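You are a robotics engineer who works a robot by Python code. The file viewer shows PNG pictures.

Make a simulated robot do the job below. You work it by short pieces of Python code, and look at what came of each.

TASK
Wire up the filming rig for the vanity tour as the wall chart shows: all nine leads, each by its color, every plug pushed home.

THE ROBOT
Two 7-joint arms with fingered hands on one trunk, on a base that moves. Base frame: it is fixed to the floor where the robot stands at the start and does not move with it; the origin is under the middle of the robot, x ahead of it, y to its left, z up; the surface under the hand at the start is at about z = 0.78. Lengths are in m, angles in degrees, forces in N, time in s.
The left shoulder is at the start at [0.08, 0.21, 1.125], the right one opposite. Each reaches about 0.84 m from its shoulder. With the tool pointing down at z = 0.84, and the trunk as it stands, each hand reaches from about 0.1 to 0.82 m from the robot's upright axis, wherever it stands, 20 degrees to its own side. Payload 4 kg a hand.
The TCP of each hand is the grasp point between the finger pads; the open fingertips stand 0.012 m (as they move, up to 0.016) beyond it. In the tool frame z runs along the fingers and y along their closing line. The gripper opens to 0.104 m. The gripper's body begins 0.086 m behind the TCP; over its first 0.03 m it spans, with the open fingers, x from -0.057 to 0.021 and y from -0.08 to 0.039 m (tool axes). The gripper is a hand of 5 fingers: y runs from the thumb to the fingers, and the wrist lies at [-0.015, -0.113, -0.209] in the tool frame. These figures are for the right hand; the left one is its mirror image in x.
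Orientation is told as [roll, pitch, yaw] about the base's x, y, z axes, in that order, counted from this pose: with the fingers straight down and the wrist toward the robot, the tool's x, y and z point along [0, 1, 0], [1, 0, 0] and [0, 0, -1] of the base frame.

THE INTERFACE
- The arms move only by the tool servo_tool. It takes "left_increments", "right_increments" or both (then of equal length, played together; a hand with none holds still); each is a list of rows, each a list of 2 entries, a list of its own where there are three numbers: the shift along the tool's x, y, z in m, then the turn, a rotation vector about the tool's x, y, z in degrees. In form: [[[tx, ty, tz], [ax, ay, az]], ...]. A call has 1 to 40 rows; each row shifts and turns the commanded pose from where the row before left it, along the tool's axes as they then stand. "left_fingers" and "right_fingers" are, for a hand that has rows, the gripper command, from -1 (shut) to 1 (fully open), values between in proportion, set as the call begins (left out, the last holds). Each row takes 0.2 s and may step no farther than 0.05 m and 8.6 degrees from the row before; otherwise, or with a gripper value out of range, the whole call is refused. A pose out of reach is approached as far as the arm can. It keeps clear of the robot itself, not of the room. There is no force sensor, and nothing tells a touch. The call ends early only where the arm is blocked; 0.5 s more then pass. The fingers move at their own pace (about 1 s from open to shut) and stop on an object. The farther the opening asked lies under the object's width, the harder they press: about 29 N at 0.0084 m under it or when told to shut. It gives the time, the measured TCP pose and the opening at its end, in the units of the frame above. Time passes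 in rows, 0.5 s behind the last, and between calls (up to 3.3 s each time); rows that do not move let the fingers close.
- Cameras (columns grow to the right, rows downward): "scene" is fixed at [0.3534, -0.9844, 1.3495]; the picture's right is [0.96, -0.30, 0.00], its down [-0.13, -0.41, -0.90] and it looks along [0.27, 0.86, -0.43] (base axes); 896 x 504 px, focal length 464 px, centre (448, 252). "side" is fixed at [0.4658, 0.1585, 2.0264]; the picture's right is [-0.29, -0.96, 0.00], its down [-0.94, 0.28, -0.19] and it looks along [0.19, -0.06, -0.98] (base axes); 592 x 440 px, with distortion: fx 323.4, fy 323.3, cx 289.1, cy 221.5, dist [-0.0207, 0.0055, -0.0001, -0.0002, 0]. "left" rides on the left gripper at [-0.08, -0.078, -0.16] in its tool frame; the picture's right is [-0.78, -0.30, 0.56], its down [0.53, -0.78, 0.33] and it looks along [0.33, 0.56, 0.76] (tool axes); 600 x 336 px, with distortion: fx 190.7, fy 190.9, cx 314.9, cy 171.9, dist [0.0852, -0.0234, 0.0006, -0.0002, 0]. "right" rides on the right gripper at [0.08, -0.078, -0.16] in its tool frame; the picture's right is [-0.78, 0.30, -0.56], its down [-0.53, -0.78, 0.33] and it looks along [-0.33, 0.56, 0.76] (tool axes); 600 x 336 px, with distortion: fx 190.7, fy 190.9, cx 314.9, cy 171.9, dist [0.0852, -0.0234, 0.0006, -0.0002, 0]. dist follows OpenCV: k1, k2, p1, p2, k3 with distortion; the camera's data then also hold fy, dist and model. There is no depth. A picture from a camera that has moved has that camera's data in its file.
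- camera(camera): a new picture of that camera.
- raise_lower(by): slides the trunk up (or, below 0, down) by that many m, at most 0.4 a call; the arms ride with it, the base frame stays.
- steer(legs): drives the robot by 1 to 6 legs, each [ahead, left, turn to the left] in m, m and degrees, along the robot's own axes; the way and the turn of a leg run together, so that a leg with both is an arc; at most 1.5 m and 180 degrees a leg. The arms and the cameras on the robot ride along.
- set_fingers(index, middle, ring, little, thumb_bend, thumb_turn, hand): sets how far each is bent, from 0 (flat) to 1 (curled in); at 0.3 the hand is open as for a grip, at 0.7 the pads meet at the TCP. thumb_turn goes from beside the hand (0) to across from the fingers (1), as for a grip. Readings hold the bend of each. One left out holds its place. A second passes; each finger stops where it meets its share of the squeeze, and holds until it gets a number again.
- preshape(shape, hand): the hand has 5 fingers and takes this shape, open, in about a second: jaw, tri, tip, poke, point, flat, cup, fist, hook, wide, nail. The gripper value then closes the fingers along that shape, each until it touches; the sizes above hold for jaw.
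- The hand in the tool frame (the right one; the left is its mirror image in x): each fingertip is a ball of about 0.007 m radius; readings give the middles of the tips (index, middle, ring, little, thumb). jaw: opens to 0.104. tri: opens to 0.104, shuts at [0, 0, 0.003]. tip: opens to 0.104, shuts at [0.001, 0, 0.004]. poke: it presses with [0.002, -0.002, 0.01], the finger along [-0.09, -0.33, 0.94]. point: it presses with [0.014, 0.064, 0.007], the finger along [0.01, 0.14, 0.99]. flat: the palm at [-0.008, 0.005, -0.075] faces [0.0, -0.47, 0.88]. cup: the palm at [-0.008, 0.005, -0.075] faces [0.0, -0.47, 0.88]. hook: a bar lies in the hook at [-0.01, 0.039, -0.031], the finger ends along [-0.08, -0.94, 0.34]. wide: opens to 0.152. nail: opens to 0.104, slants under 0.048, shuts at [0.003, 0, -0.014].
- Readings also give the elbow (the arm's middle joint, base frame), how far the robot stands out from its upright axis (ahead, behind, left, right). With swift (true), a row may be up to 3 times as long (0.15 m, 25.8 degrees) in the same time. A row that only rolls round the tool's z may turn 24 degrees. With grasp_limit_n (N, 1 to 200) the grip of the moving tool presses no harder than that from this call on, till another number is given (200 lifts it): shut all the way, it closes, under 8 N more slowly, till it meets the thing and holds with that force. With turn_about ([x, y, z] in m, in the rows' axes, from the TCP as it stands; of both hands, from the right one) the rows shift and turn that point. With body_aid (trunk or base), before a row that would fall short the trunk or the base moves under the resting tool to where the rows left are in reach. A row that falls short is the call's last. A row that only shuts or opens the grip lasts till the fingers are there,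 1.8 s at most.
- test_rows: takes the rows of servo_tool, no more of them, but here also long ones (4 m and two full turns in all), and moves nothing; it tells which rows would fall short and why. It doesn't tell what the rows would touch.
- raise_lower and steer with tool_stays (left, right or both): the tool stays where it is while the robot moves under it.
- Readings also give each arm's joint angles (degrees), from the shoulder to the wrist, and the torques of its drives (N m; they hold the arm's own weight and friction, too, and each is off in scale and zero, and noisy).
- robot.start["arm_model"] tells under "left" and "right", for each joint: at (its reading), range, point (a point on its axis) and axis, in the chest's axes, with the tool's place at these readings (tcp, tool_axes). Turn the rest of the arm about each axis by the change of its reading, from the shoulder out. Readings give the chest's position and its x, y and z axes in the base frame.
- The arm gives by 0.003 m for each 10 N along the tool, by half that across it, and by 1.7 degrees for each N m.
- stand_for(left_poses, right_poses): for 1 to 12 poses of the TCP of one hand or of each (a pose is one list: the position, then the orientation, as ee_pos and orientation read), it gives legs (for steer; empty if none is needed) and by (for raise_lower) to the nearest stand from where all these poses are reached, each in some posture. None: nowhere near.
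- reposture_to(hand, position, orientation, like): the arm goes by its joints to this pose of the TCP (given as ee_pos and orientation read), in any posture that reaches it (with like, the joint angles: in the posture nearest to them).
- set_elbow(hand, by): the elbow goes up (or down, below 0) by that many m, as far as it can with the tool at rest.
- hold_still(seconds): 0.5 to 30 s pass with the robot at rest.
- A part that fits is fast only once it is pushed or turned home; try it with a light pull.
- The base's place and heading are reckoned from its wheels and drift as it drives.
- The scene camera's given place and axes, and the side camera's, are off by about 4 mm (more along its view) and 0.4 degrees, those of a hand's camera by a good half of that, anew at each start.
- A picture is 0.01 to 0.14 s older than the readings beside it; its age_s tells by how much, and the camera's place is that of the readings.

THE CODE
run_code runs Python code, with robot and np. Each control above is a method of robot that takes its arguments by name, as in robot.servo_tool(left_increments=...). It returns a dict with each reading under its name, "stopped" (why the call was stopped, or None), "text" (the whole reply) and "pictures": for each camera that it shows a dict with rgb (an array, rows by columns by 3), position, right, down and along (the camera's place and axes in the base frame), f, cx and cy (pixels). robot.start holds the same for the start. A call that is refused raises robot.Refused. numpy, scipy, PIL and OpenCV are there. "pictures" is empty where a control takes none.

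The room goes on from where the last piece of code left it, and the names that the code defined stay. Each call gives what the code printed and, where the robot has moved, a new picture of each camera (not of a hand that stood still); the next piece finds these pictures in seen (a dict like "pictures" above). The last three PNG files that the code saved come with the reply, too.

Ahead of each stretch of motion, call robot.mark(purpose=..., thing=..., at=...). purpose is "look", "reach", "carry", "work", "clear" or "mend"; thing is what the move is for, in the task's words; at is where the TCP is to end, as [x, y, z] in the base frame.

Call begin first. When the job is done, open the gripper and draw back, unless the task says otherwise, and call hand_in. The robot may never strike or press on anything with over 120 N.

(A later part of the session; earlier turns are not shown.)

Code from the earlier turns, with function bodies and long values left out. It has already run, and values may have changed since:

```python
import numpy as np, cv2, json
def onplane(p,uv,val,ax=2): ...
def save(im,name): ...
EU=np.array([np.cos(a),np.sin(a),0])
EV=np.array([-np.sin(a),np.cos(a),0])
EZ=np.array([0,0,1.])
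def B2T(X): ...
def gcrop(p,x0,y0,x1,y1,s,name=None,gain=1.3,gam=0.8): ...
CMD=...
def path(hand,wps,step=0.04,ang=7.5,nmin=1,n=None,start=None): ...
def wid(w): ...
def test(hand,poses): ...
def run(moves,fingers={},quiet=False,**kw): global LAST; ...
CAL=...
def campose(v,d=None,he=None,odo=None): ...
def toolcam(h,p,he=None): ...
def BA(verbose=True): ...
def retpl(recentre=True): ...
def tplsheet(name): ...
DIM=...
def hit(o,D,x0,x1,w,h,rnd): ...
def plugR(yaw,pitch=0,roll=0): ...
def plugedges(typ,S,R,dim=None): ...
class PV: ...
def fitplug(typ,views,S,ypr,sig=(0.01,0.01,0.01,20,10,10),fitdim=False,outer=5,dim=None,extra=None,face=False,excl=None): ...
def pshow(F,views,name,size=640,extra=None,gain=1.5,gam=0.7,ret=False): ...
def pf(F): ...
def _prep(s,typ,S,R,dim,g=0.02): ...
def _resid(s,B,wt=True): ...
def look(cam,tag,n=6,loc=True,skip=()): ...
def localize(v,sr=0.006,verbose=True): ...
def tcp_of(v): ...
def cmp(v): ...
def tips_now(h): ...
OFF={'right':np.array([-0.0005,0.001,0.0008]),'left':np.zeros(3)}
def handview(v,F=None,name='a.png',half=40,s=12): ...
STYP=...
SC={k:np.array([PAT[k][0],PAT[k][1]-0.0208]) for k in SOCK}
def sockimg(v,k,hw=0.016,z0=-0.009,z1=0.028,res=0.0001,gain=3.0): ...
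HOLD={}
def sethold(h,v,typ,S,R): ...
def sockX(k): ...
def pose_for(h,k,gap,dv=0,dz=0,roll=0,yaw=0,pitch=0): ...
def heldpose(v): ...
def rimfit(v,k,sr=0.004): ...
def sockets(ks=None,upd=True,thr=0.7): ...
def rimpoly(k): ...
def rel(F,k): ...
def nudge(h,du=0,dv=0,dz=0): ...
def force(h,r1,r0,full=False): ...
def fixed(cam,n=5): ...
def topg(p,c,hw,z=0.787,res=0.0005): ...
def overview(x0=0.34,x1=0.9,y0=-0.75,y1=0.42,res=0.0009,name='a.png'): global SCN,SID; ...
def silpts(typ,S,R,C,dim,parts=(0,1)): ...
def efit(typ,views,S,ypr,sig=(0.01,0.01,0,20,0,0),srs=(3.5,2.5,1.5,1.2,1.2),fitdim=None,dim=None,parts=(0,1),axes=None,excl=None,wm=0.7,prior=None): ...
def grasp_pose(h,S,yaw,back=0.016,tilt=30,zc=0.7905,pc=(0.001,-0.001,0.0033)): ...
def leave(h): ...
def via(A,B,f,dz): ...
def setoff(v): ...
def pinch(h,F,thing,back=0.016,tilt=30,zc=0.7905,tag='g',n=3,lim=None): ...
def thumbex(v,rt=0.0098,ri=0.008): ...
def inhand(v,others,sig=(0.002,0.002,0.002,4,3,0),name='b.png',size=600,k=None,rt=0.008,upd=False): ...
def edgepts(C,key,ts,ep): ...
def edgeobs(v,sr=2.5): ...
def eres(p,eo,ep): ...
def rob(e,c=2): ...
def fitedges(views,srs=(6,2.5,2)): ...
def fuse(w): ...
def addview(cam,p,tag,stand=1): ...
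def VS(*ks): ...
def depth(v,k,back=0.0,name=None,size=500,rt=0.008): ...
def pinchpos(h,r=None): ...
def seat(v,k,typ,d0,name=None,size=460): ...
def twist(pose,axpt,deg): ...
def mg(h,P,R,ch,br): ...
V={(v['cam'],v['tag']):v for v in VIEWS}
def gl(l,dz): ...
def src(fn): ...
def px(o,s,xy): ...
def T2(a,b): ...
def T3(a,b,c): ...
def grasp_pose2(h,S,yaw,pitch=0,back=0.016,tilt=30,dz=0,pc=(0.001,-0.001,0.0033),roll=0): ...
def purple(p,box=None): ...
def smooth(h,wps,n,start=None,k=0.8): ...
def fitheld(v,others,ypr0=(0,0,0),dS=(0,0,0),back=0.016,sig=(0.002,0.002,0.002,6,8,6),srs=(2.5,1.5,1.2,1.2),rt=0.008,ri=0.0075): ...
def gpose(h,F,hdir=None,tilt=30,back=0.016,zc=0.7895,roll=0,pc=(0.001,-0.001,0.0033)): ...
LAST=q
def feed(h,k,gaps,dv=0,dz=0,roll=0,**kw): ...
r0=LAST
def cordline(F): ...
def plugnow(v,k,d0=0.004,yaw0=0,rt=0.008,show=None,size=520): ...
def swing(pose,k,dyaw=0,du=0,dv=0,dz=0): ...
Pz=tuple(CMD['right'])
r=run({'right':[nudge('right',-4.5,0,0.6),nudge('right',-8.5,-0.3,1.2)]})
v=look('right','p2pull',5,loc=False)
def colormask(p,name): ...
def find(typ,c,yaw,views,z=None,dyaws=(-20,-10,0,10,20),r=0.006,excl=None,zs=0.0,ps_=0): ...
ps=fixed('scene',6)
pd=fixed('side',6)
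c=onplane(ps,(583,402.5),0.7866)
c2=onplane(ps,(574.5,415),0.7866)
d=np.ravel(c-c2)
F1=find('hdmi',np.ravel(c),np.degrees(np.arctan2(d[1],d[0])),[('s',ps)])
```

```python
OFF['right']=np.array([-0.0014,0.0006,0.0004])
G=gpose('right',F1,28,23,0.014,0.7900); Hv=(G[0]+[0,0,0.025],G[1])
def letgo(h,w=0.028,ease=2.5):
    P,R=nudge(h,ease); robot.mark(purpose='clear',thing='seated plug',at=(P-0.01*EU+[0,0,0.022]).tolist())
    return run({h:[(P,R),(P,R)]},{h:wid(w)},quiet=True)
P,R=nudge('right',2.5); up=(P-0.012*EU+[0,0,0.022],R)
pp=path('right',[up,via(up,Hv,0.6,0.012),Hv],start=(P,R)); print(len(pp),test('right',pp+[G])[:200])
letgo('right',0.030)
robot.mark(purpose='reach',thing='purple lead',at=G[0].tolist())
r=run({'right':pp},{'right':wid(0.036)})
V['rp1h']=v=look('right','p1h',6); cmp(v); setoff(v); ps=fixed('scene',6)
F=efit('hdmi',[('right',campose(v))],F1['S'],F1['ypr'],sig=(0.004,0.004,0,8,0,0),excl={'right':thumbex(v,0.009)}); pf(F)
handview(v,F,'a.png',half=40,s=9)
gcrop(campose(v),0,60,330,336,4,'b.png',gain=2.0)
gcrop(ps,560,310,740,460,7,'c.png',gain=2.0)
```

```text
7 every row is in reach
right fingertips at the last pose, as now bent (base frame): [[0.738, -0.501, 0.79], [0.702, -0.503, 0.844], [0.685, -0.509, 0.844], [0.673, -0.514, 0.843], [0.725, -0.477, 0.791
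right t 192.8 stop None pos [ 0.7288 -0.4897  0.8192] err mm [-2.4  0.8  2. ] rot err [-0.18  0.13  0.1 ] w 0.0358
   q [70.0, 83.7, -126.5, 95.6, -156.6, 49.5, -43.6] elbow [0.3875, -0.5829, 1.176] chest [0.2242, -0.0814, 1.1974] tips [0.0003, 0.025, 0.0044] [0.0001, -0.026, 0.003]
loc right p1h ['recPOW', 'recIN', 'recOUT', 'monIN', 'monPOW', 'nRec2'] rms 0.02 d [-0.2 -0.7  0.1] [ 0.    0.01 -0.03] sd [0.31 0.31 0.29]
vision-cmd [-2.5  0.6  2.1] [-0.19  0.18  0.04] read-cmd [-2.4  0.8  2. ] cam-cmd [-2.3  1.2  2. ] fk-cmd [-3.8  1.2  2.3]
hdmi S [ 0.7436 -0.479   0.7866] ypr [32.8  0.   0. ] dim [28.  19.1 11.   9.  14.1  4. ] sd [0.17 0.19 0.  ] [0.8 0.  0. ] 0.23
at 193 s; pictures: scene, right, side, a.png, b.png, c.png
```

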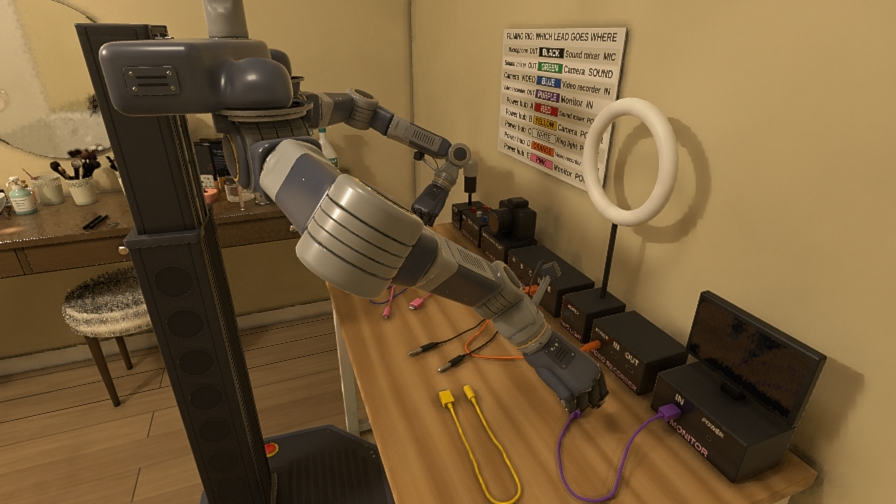

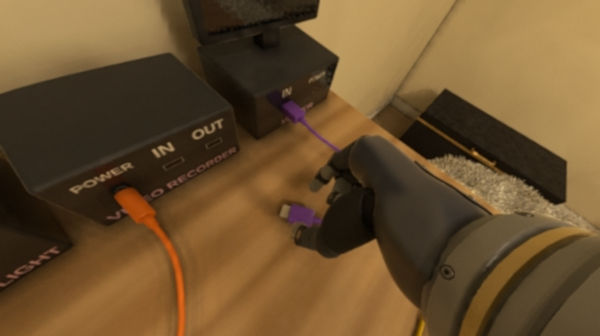

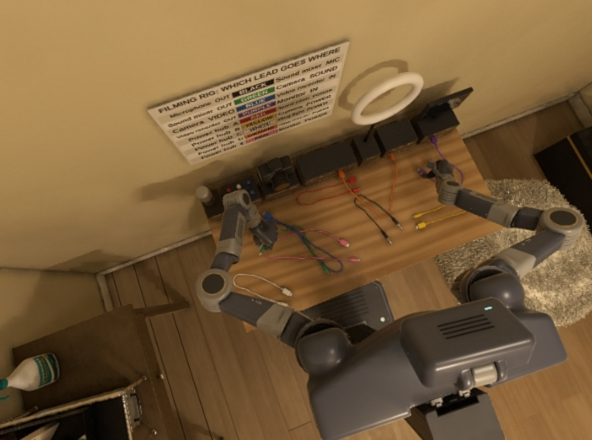

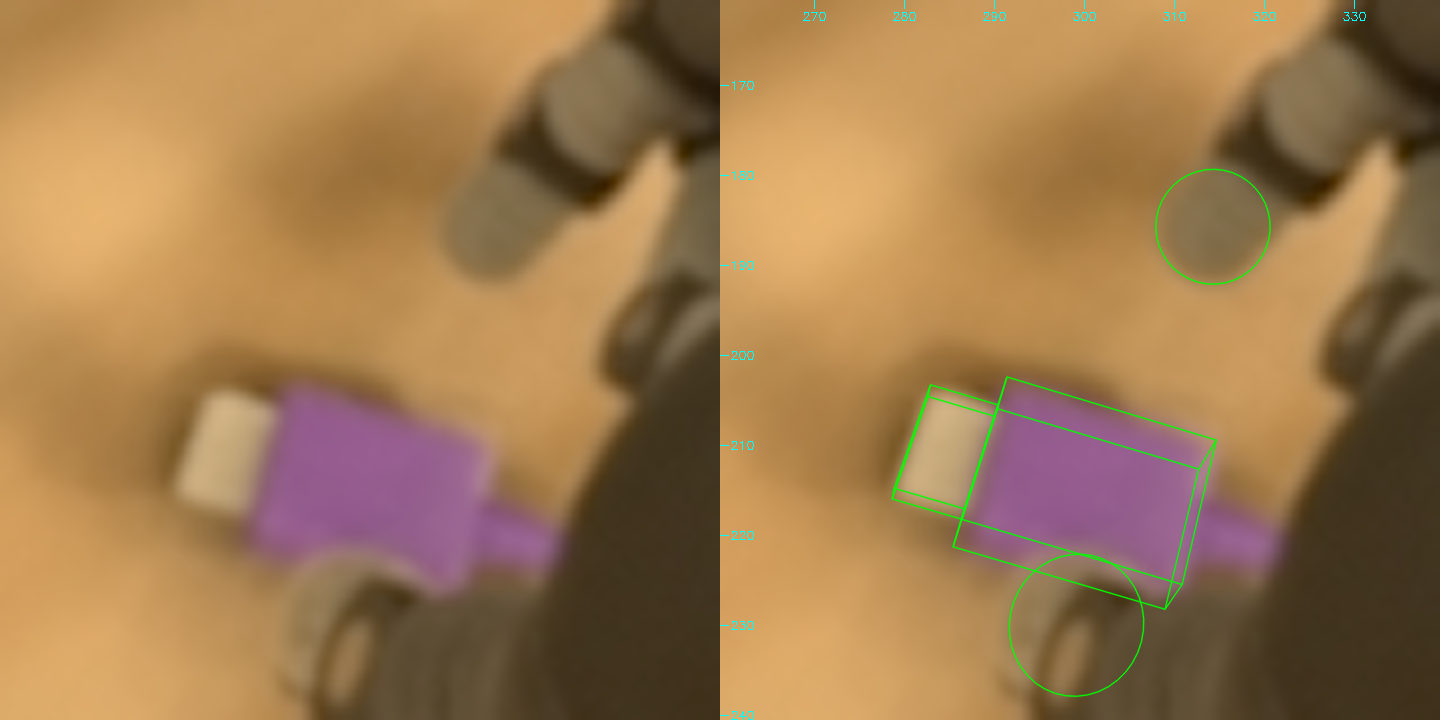

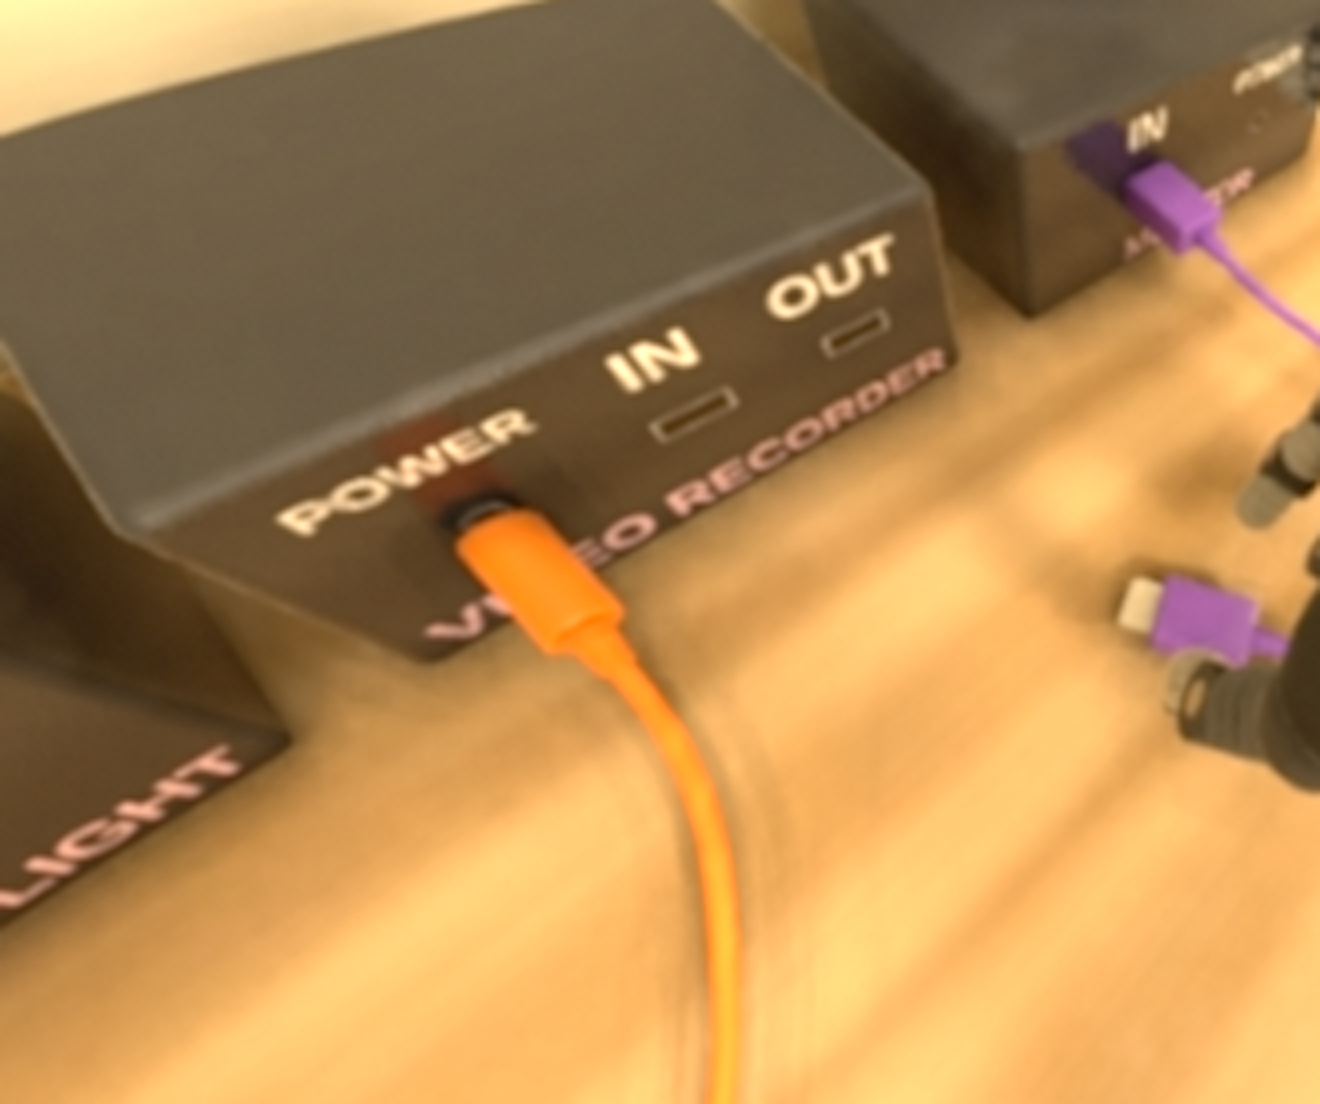

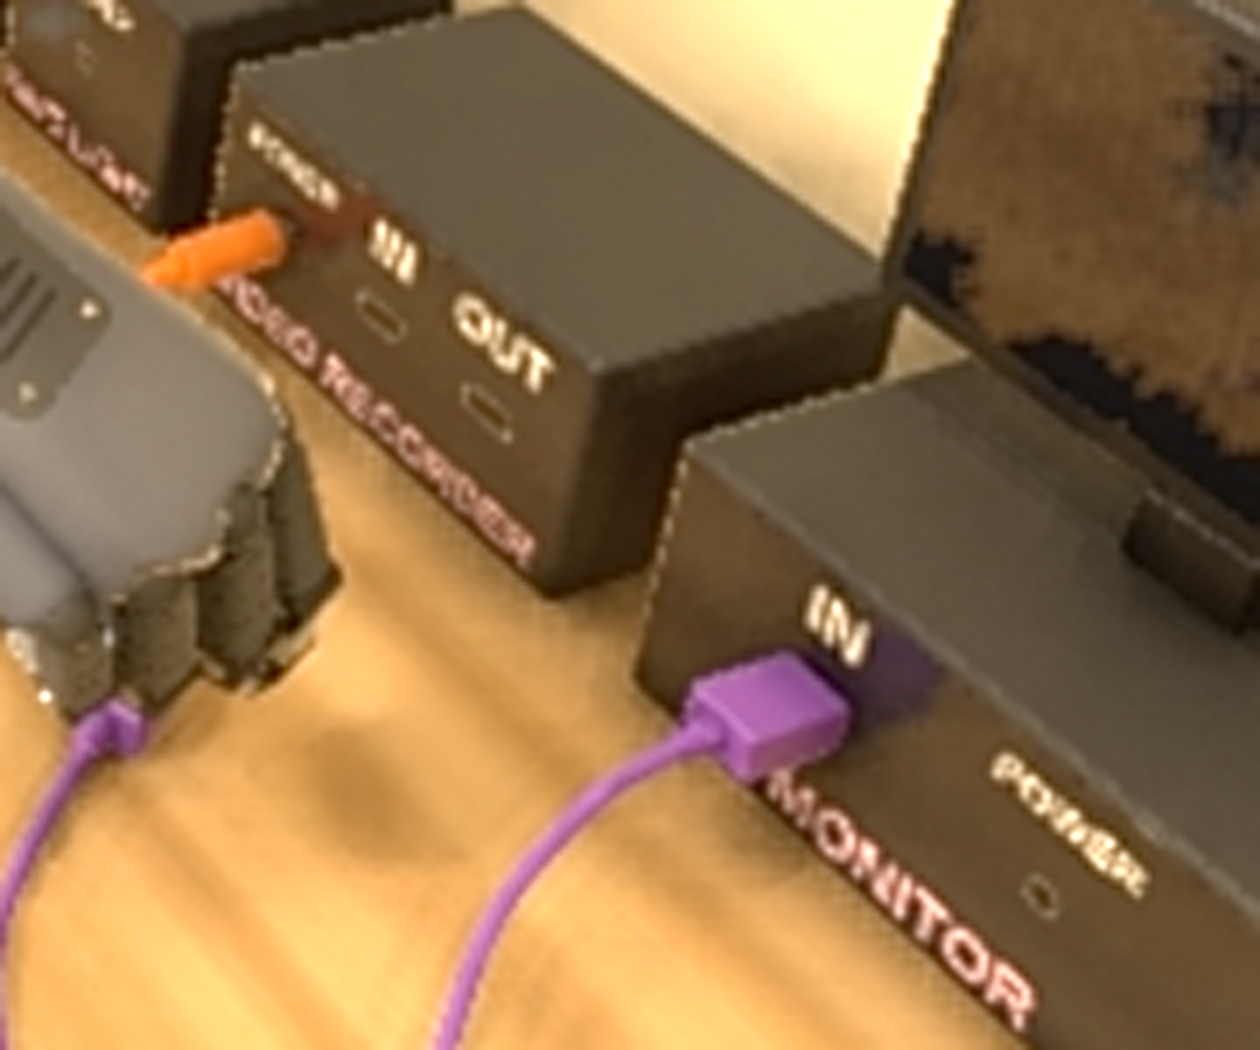

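```python
def seated(k,views,d0=0.0005,show=None,size=400,ret=False):
    typ=STYP[k]; F=efit(typ,views,sockX(k)-d0*EU,[CAL['ang'],0,0],sig=(0.004,0.001,0.001,5,5,0),srs=(2,1.5,1.2),axes=[EU,EV,EZ],parts=(0,))
    print(k,'shoulder gap mm %.1f +- %.1f'%(-B2T(F['S']-sockX(k))[0]*1e3,F['sd'][0]*1e3),'sc',F['sc'],end=' '); rel(F,k)
    return pshow(F,views,show,size,extra=[rimpoly(k)],gain=2.2,ret=show is None)
vs=[('right',campose(v)),('s',ps)]
save(np.hstack([seated('monIN',vs),seated('recPOW',vs,0.005)]),'b.png')
sockets(['recIN','recOUT','monPOW'],upd=False)
G=gpose('right',F,30,23,0.0135,0.7903)
r=run({'right':path('right',[(G[0]+[0,0,0.008],G[1]),G],n=3)},quiet=True)
r=run({'right':[G]*3},{'right':-1})
V['rp1g']=v=look('right','p1g',6); cmp(v)
F2=efit('hdmi',[('right',campose(v))],F['S'],F['ypr'],sig=(0.003,0.003,0,8,0,0),srs=(2.5,1.5,1.2,1.2),excl={'right':thumbex(v,0.008)}); pf(F2)
handview(v,F2,'a.png',half=30,s=12)
```

```text
monIN shoulder gap mm 0.4 +- 0.2 sc 0.29 tip-socket (u,v,z) mm [ 8.57 -0.08  1.24] yaw,pitch,roll [-1.1  2.3  0. ]
recPOW shoulder gap mm 5.1 +- 0.3 sc 0.29 tip-socket (u,v,z) mm [3.84 0.17 0.44] yaw,pitch,roll [ 0.1  2.9 -0. ]
recIN [-0.4814  0.8183] [('rP2', [0.1, 0.3], 0.76, 0.3), ('sP0', [0.7, 0.1], 0.83, 0.33), ('rhov1', [-0.1, 0.3], 0.84, 0.41), ('rdown1', [-0.1, 0.1], 0.8, 0.46), ('rgrip1', [-0.3, 0.3], 0.78, 0.45), ('rhov2', [-0.1, 0.1], 0.85, 0.73), ('rgrip2', [-0.1, 0.1], 0.83, 0.76), ('rnail0', [-0.1, -0.1], 0.85, 0.72), ('raft2', [-0.7, -1.5], 0.74, 0.24), ('rp1h', [0.3, -0.1], 0.92, 0.71)]
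recOUT [-0.5212  0.8183] [('rP2', [-1.0, 0.1], 0.78, 0.26), ('sP0', [0.6, -0.1], 0.85, 0.35), ('rhov1', [-0.4, 0.3], 0.79, 0.34), ('rdown1', [-0.6, 0.1], 0.82, 0.37), ('rgrip1', [-0.4, 0.1], 0.8, 0.37), ('rhov2', [-0.4, 0.1], 0.87, 0.58), ('rgrip2', [-0.4, 0.1], 0.85, 0.59), ('rnail0', [-0.6, -0.1], 0.87, 0.56), ('rnail1', [-0.4, 0.1], 0.83, 0.7), ('rp2g', [0.2, -0.1], 0.89, 0.9), ('rp2g2', [0.2, -0.1], 0.89, 0.9), ('rp2g3', [0.2, -0.1], 0.89, 0.9), ('rp1h', [0.0, -0.1], 0.92, 0.63)]
monPOW [-0.6862  0.818 ] [('sP0', [0.6, 0.2], 0.87, 0.46), ('rp2a', [0.2, -0.2], 0.83, 0.27), ('rp2dn', [-0.2, 0.0], 0.88, 0.38), ('rp2o', [-0.4, -0.4], 0.89, 0.39), ('rp2g', [-0.0, 0.0], 0.9, 0.43), ('rp2g2', [-0.0, 0.0], 0.89, 0.43), ('rp2g3', [-0.0, 0.0], 0.9, 0.43)]
right t 195.3 stop None pos [ 0.7326 -0.4885  0.7922] err mm [-0.8  0.4  1.3] rot err [-0.06  0.31  0.1 ] w 0.0123
   q [69.2, 80.1, -128.3, 91.3, -160.1, 46.1, -43.8] elbow [0.3913, -0.5743, 1.161] chest [0.2242, -0.0813, 1.1973] tips [0.0005, 0.0129, 0.0038] [0.0009, -0.015, 0.0027]
loc right p1g ['recPOW', 'recIN', 'recOUT', 'monIN', 'monPOW', 'nRec2'] rms 0.06 d [-0.5 -0.9  0.7] [-0.04 -0.   -0.03] sd [0.28 0.27 0.26]
vision-cmd [-1.3 -0.4  1.7] [-0.14  0.31  0.04] read-cmd [-0.8  0.4  1.3] cam-cmd [-0.8  0.6  1. ] fk-cmd [-3.1  0.3  1.3]
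hdmi S [ 0.7447 -0.4806  0.7866] ypr [30.7  0.   0. ] dim [28.  19.1 11.   9.  14.1  4. ] sd [0.16 0.19 0.  ] [0.8 0.  0. ] 0.18
at 195 s; pictures: scene, right, side, b.png, a.png
```

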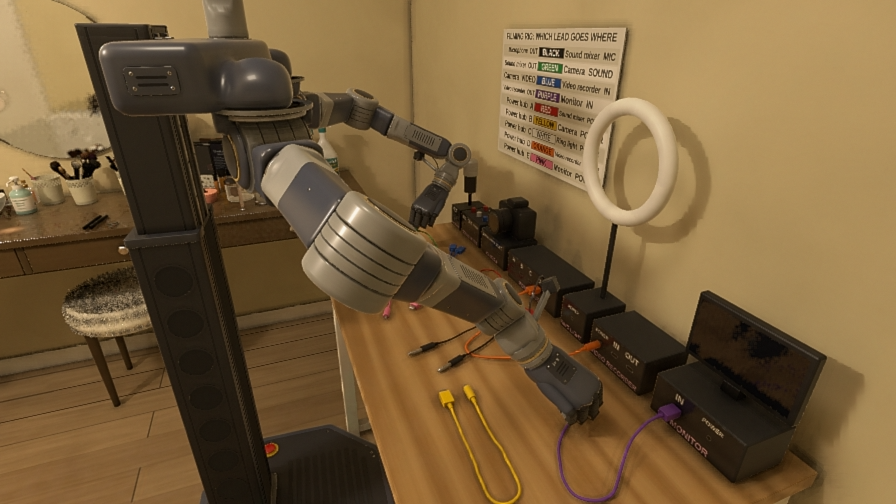

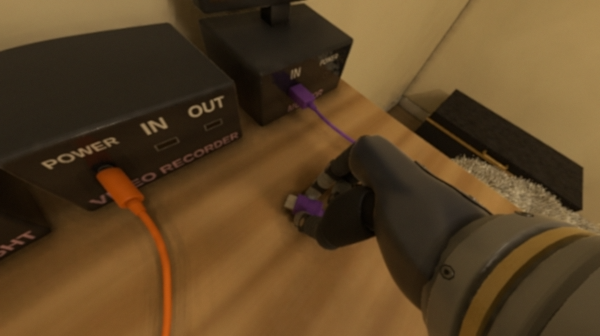

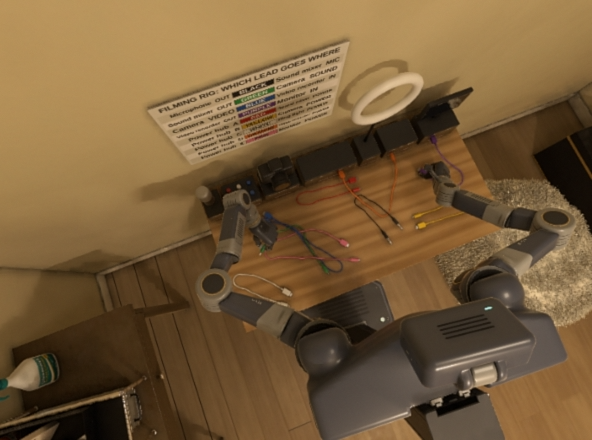

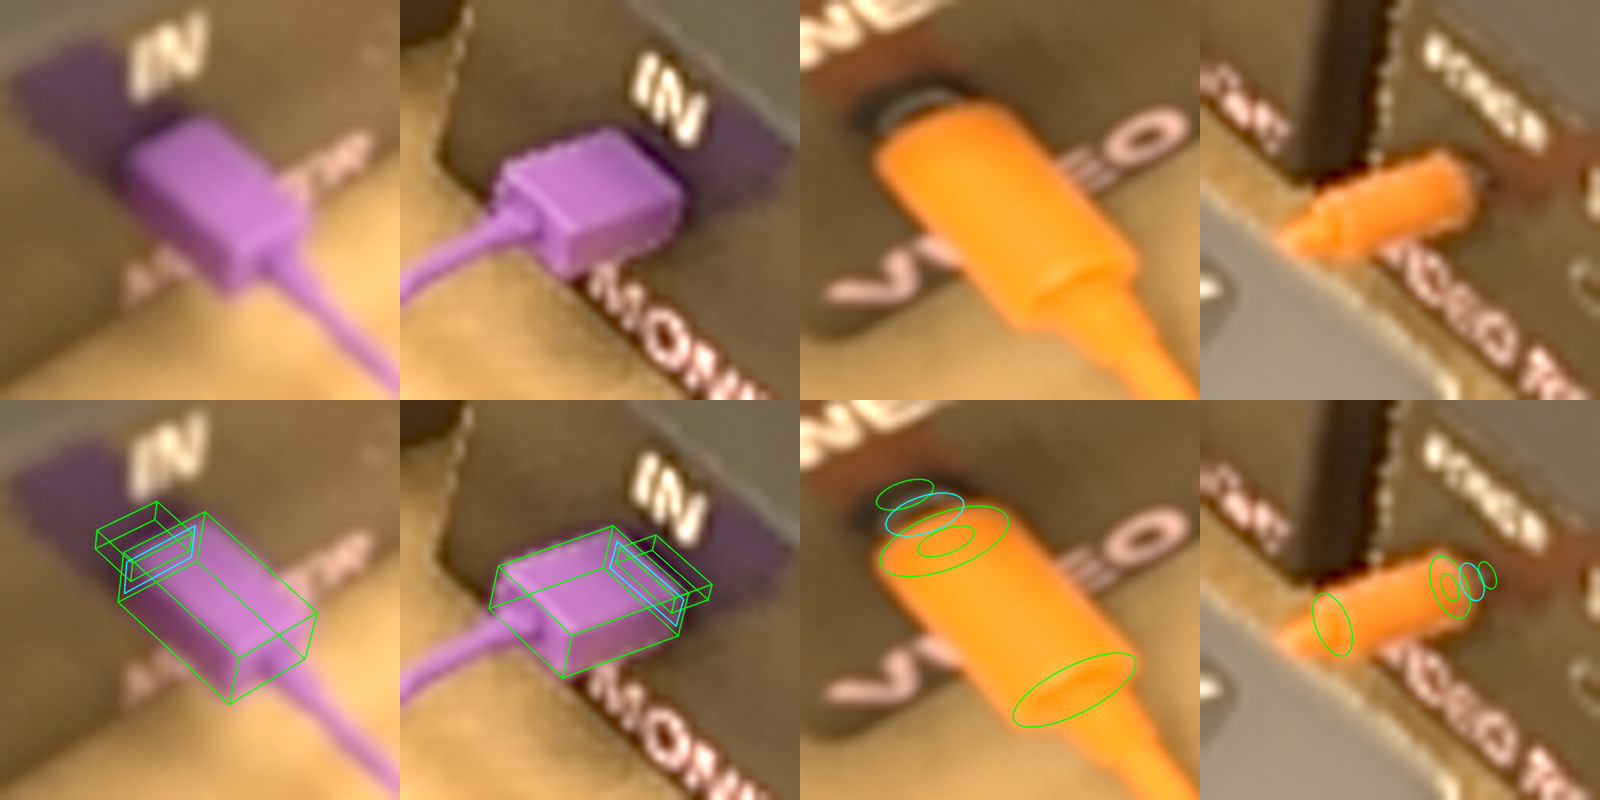

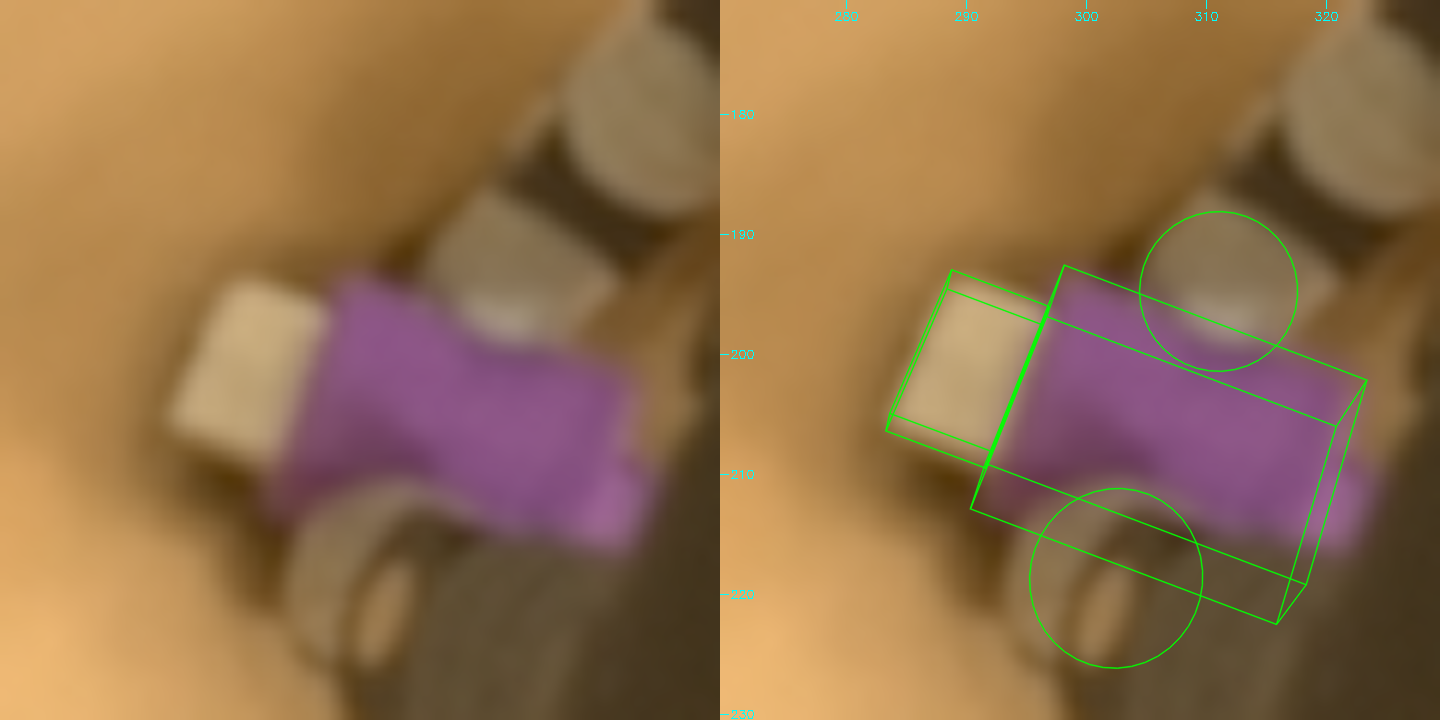

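```python
SC['recIN']=np.array([-0.4813,0.8184]); SC['recOUT']=np.array([-0.5212,0.8184]); SC['monPOW']=np.array([-0.6862,0.8183])
sethold('right',v,'hdmi',F2['S'],F2['R']); print(HOLD['right']['S'])
OFF['right']=np.array([-0.0016,0.0004,0.0010])
B=pose_for('right','recOUT',0.03); P,R=CMD['right']
robot.mark(purpose='carry',thing='purple lead',at=pose_for('right','recOUT',0)[0].tolist())
r=run({'right':path('right',[via((P,R),B,0.15,0.014),B],n=6)})
V['rp1b']=v=look('right','p1b',6); cmp(v); setoff(v); r0=LAST
F3,vs=fitheld(v,[],sig=(0.002,0.002,0.0005,6,1,1)); pf(F3); rel(heldpose(v),'recOUT'); rel(F3,'recOUT')
ps=fixed('scene',6)
pshow(F3,vs+[('s',ps)],'a.png',520,extra=[rimpoly('recOUT')],gain=1.9)
```

```text
[ 0.0118 -0.0012  0.0114]
right t 197.0 stop None pos [ 0.7914 -0.4644  0.8234] err mm [-2.6 -0.2  0. ] rot err [-0.04  0.15  0.1 ] w 0.0127
   q [49.5, 77.9, -115.1, 80.2, -143.3, 73.7, -33.8] elbow [0.4776, -0.5289, 1.1459] chest [0.2245, -0.0811, 1.1974] tips [0.0005, 0.0129, 0.0038] [0.0009, -0.0164, 0.003]
loc right p1b ['recPOW', 'recIN'] rms 0.03 d [-0.4 -0.2  0.2] [-0.    0.01 -0.02] sd [0.31 0.29 0.5 ]
vision-cmd [-2.2  0.4  0.8] [-0.06  0.16  0.03] read-cmd [-2.6 -0.2  0. ] cam-cmd [-1.7  0.5  0.6] fk-cmd [-4.3  1.8  0.8]
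hdmi S [ 0.8067 -0.4606  0.818 ] ypr [ 6.2 -0.1 -0.1] dim [28.  19.1 11.   9.  14.1  4. ] sd [0.16 0.32 0.49] [0.9 0.9 1. ] 0.2
tip-socket (u,v,z) mm [-30.58   0.05  -0.32] yaw,pitch,roll [ 0.  -0.2 -0. ]
tip-socket (u,v,z) mm [-30.82   1.44  -0.4 ] yaw,pitch,roll [ 1.9 -0.1 -0.1]
at 197 s; pictures: scene, right, side, a.png
```

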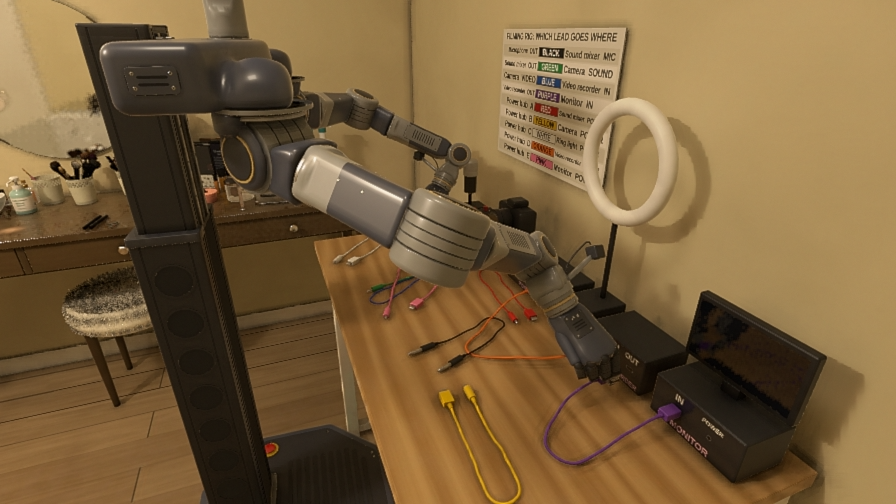

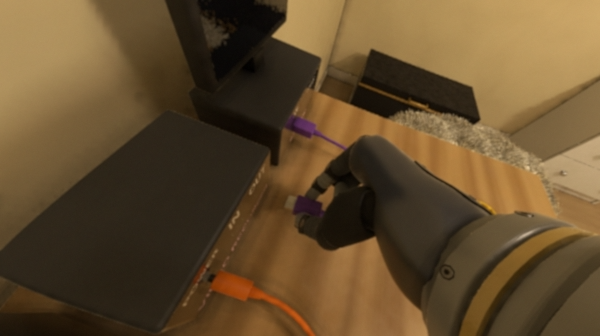

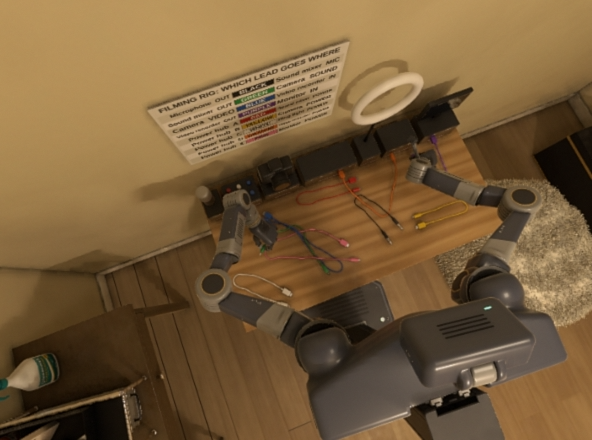

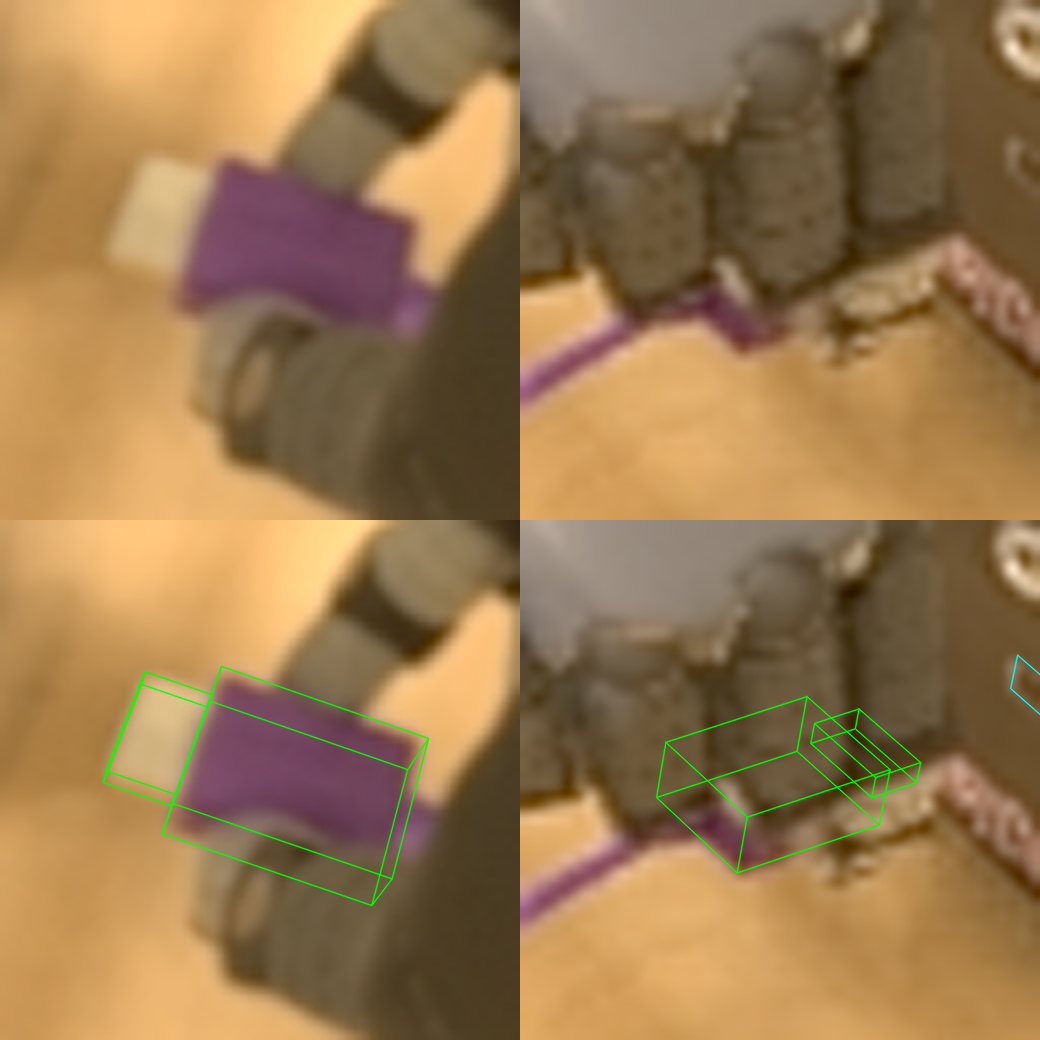

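```python
sethold('right',v,'hdmi',F3['S'],F3['R'])
robot.mark(purpose='work',thing='purple lead into recorder OUT',at=pose_for('right','recOUT',-0.009)[0].tolist())
r=feed('right','recOUT',[18,8,2.5,0,-2,-4],0.2,0); force('right',r,r0)
v=look('right','p1in',5,loc=False); cmp(v); F5=plugnow(v,'recOUT',0.006,0,show='a.png')
```

```text
right t 198.6 stop None pos [ 0.8257 -0.4617  0.8234] err mm [-3.   0.3 -0.3] rot err [-0.07  0.14 -0.06] w 0.0132
   q [43.2, 77.3, -112.5, 70.4, -140.0, 73.0, -36.6] elbow [0.5074, -0.5075, 1.1398] chest [0.2239, -0.0809, 1.1974] tips [-0.0001, 0.0124, 0.0041] [0.0008, -0.0142, 0.0026]
hand pushes (u,v,z) N [ 3.8 -1.1 -1.4] resid [-0.99  0.27  0.14 -0.6   0.13  0.07  0.02]
vision-cmd [-3.   0.6  0. ] [-0.12  0.17 -0.09] read-cmd [-3.   0.3 -0.3] cam-cmd [-3.   0.6  0. ] fk-cmd [-4.9  1.5  1.1]
shoulder gap mm 7.2 sc 0.11 tip-socket (u,v,z) mm [1.75 1.06 0.  ] yaw,pitch,roll [ 1.5 -0.   0. ]
at 199 s; pictures: scene, right, side, a.png
```

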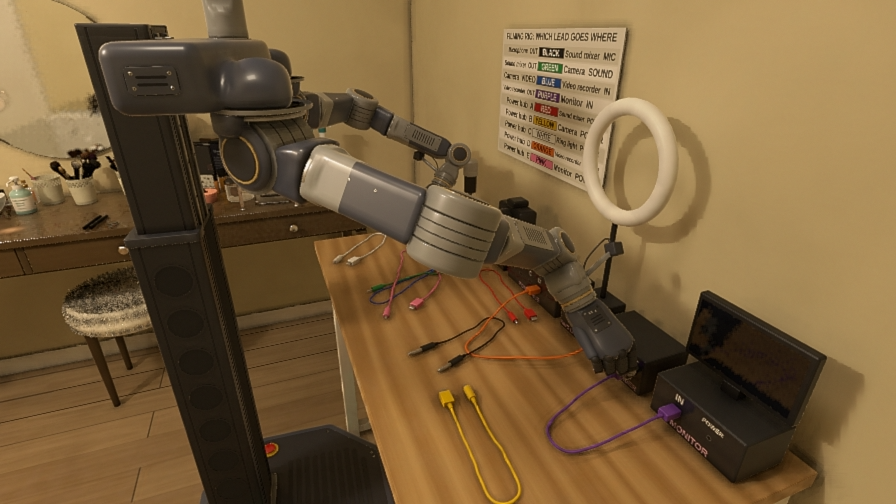

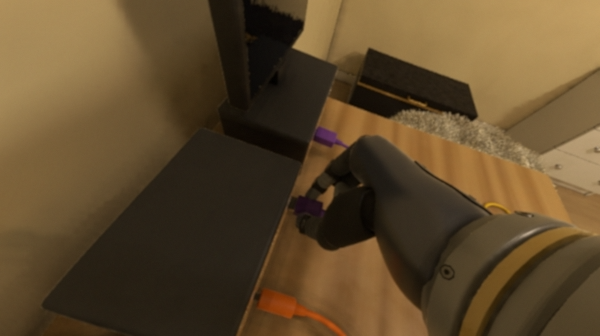

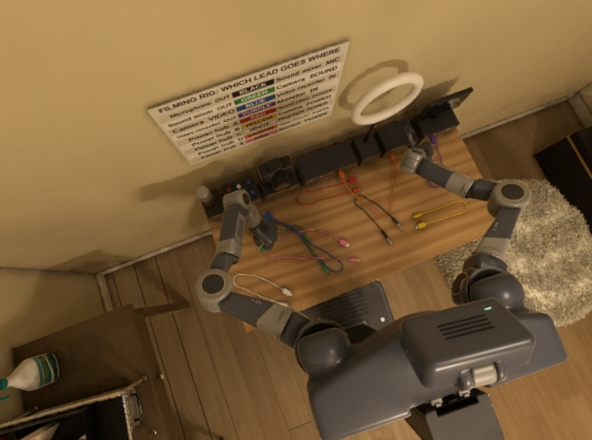

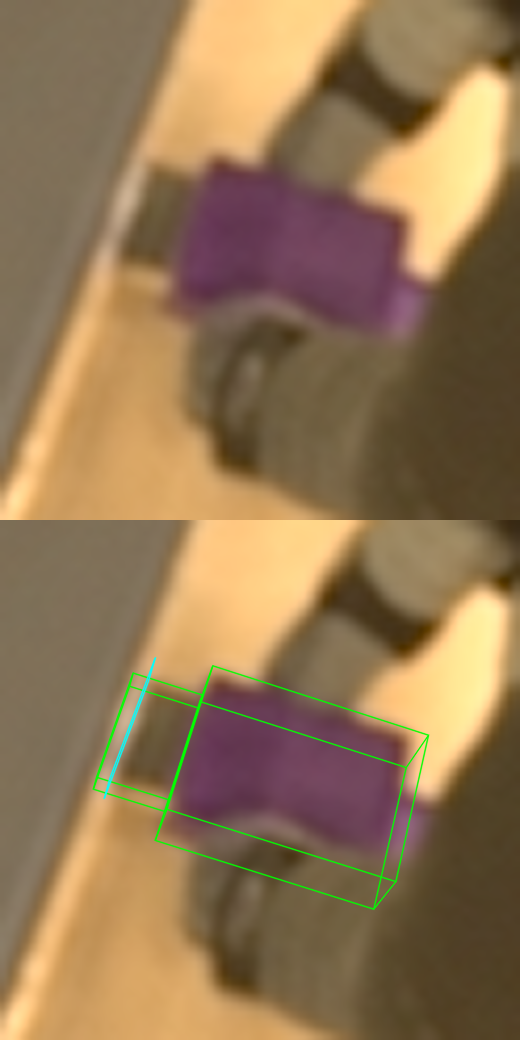

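```python
r=run({'right':[pose_for('right','recOUT',g*1e-3,dv*1e-3,dz*1e-3) for g,dv,dz in [(-7,0.6,-0.2),(-10,1.0,-0.5),(-13.5,1.0,-0.8)]]}); force('right',r,r0)
v=look('right','p1in2',5,loc=False); cmp(v); F5=plugnow(v,'recOUT',0.002,0,show='a.png')
```

```text
right t 199.7 stop None pos [ 0.831  -0.462   0.8237] err mm [-7.1 -1.5  0.8] rot err [-0.18  0.43 -0.46] w 0.0119
   q [41.9, 77.1, -112.1, 68.0, -139.2, 72.7, -37.5] elbow [0.5079, -0.5035, 1.138] chest [0.222, -0.0816, 1.1982] tips [0.0012, 0.0134, 0.0036] [-0.0032, -0.0141, 0.0024]
hand pushes (u,v,z) N [12.6  0.3 -3. ] resid [-0.58  0.75  0.07 -0.48  0.14  0.02 -0.01]
vision-cmd [-6.5 -2.3  0.7] [-0.19  0.44 -0.45] read-cmd [-7.1 -1.5  0.8] cam-cmd [-6.5 -2.3  0.7] fk-cmd [-9.4 -1.9  2.4]
shoulder gap mm 3.3 sc 0.27 tip-socket (u,v,z) mm [5.59 0.63 0.  ] yaw,pitch,roll [ 6.9 -0.   0. ]
at 200 s; pictures: scene, right, side, a.png
```

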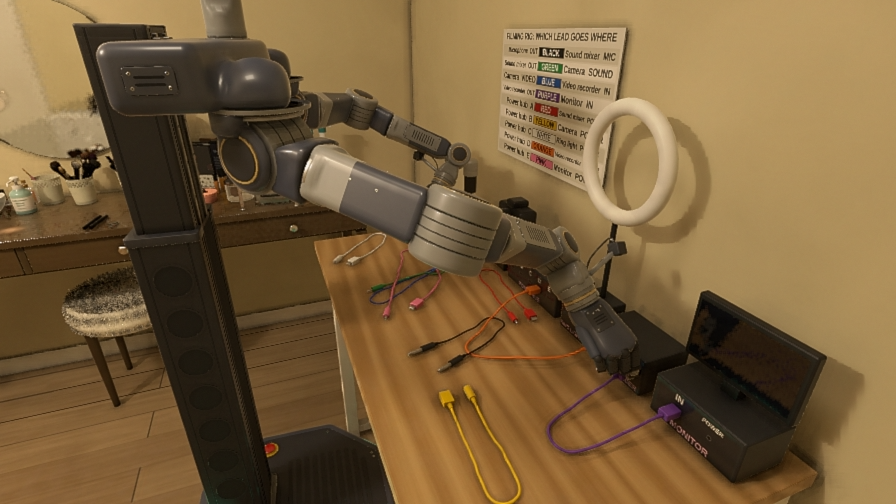

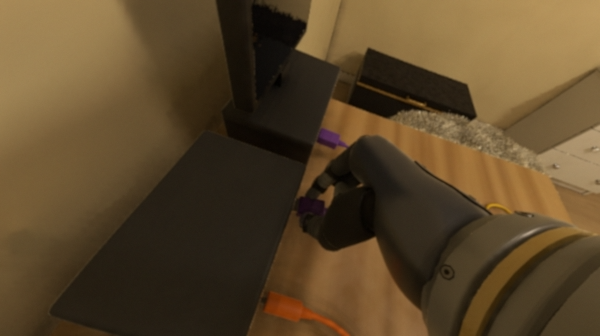

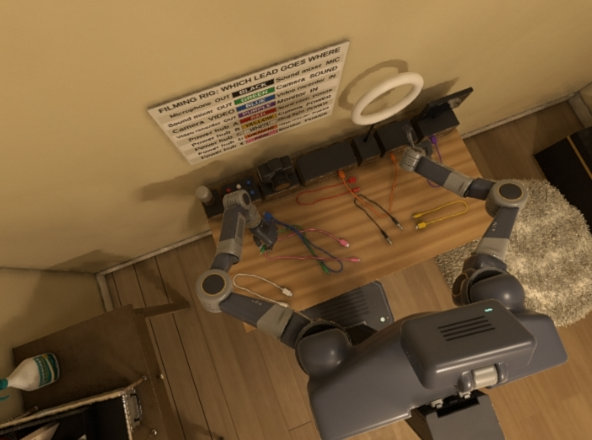

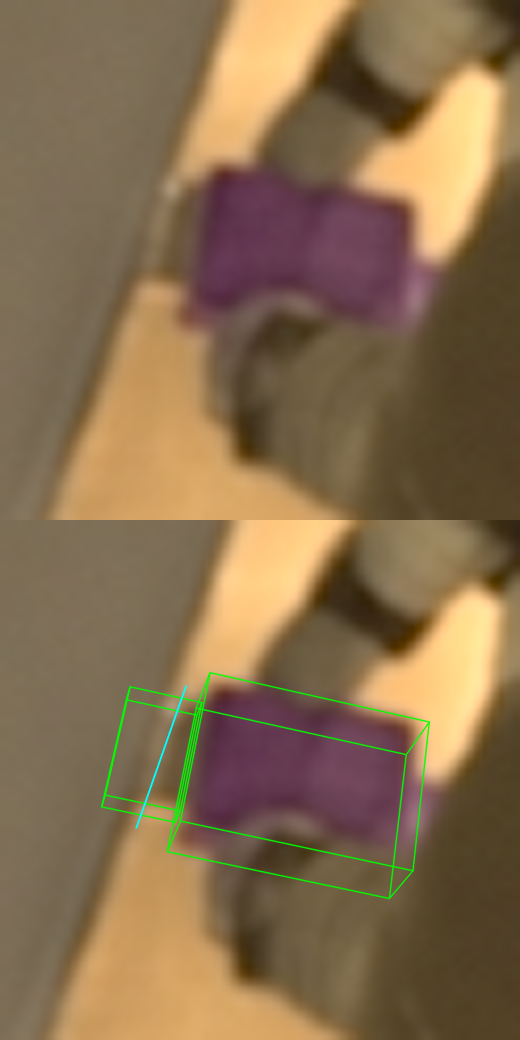

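```python
Pz=tuple(CMD['right'])
r=run({'right':[swing(Pz,'recOUT',-2.5,0.3,0.8,0),swing(Pz,'recOUT',-4.5,1.0,1.3,0),swing(Pz,'recOUT',-4.5,2.0,1.0,0)]}); force('right',r,r0)
v=look('right','p1in3',5,loc=False); cmp(v); F5=plugnow(v,'recOUT',0.002,0,show='a.png')
```

```text
right t 200.8 stop None pos [ 0.8338 -0.4583  0.8258] err mm [-6.1  0.4  2.9] rot err [-0.15  0.45 -0.36] w 0.0122
   q [39.1, 76.6, -110.8, 65.0, -137.8, 75.9, -35.3] elbow [0.5166, -0.4948, 1.1364] chest [0.222, -0.0811, 1.1982] tips [0.0012, 0.0134, 0.0036] [-0.0013, -0.0135, 0.002]
hand pushes (u,v,z) N [13.3 -0.9 -3.4] resid [-1.    1.17 -0.19 -0.64  0.18  0.03  0.01]
vision-cmd [-5.6  0.2  2.8] [-0.16  0.51 -0.35] read-cmd [-6.1  0.4  2.9] cam-cmd [-5.6  0.2  2.8] fk-cmd [-7.9 -0.5  3.6]
shoulder gap mm 1.8 sc 0.17 tip-socket (u,v,z) mm [7.22 0.17 0.  ] yaw,pitch,roll [-1.7 -0.   0. ]
at 201 s; pictures: scene, right, side, a.png
```

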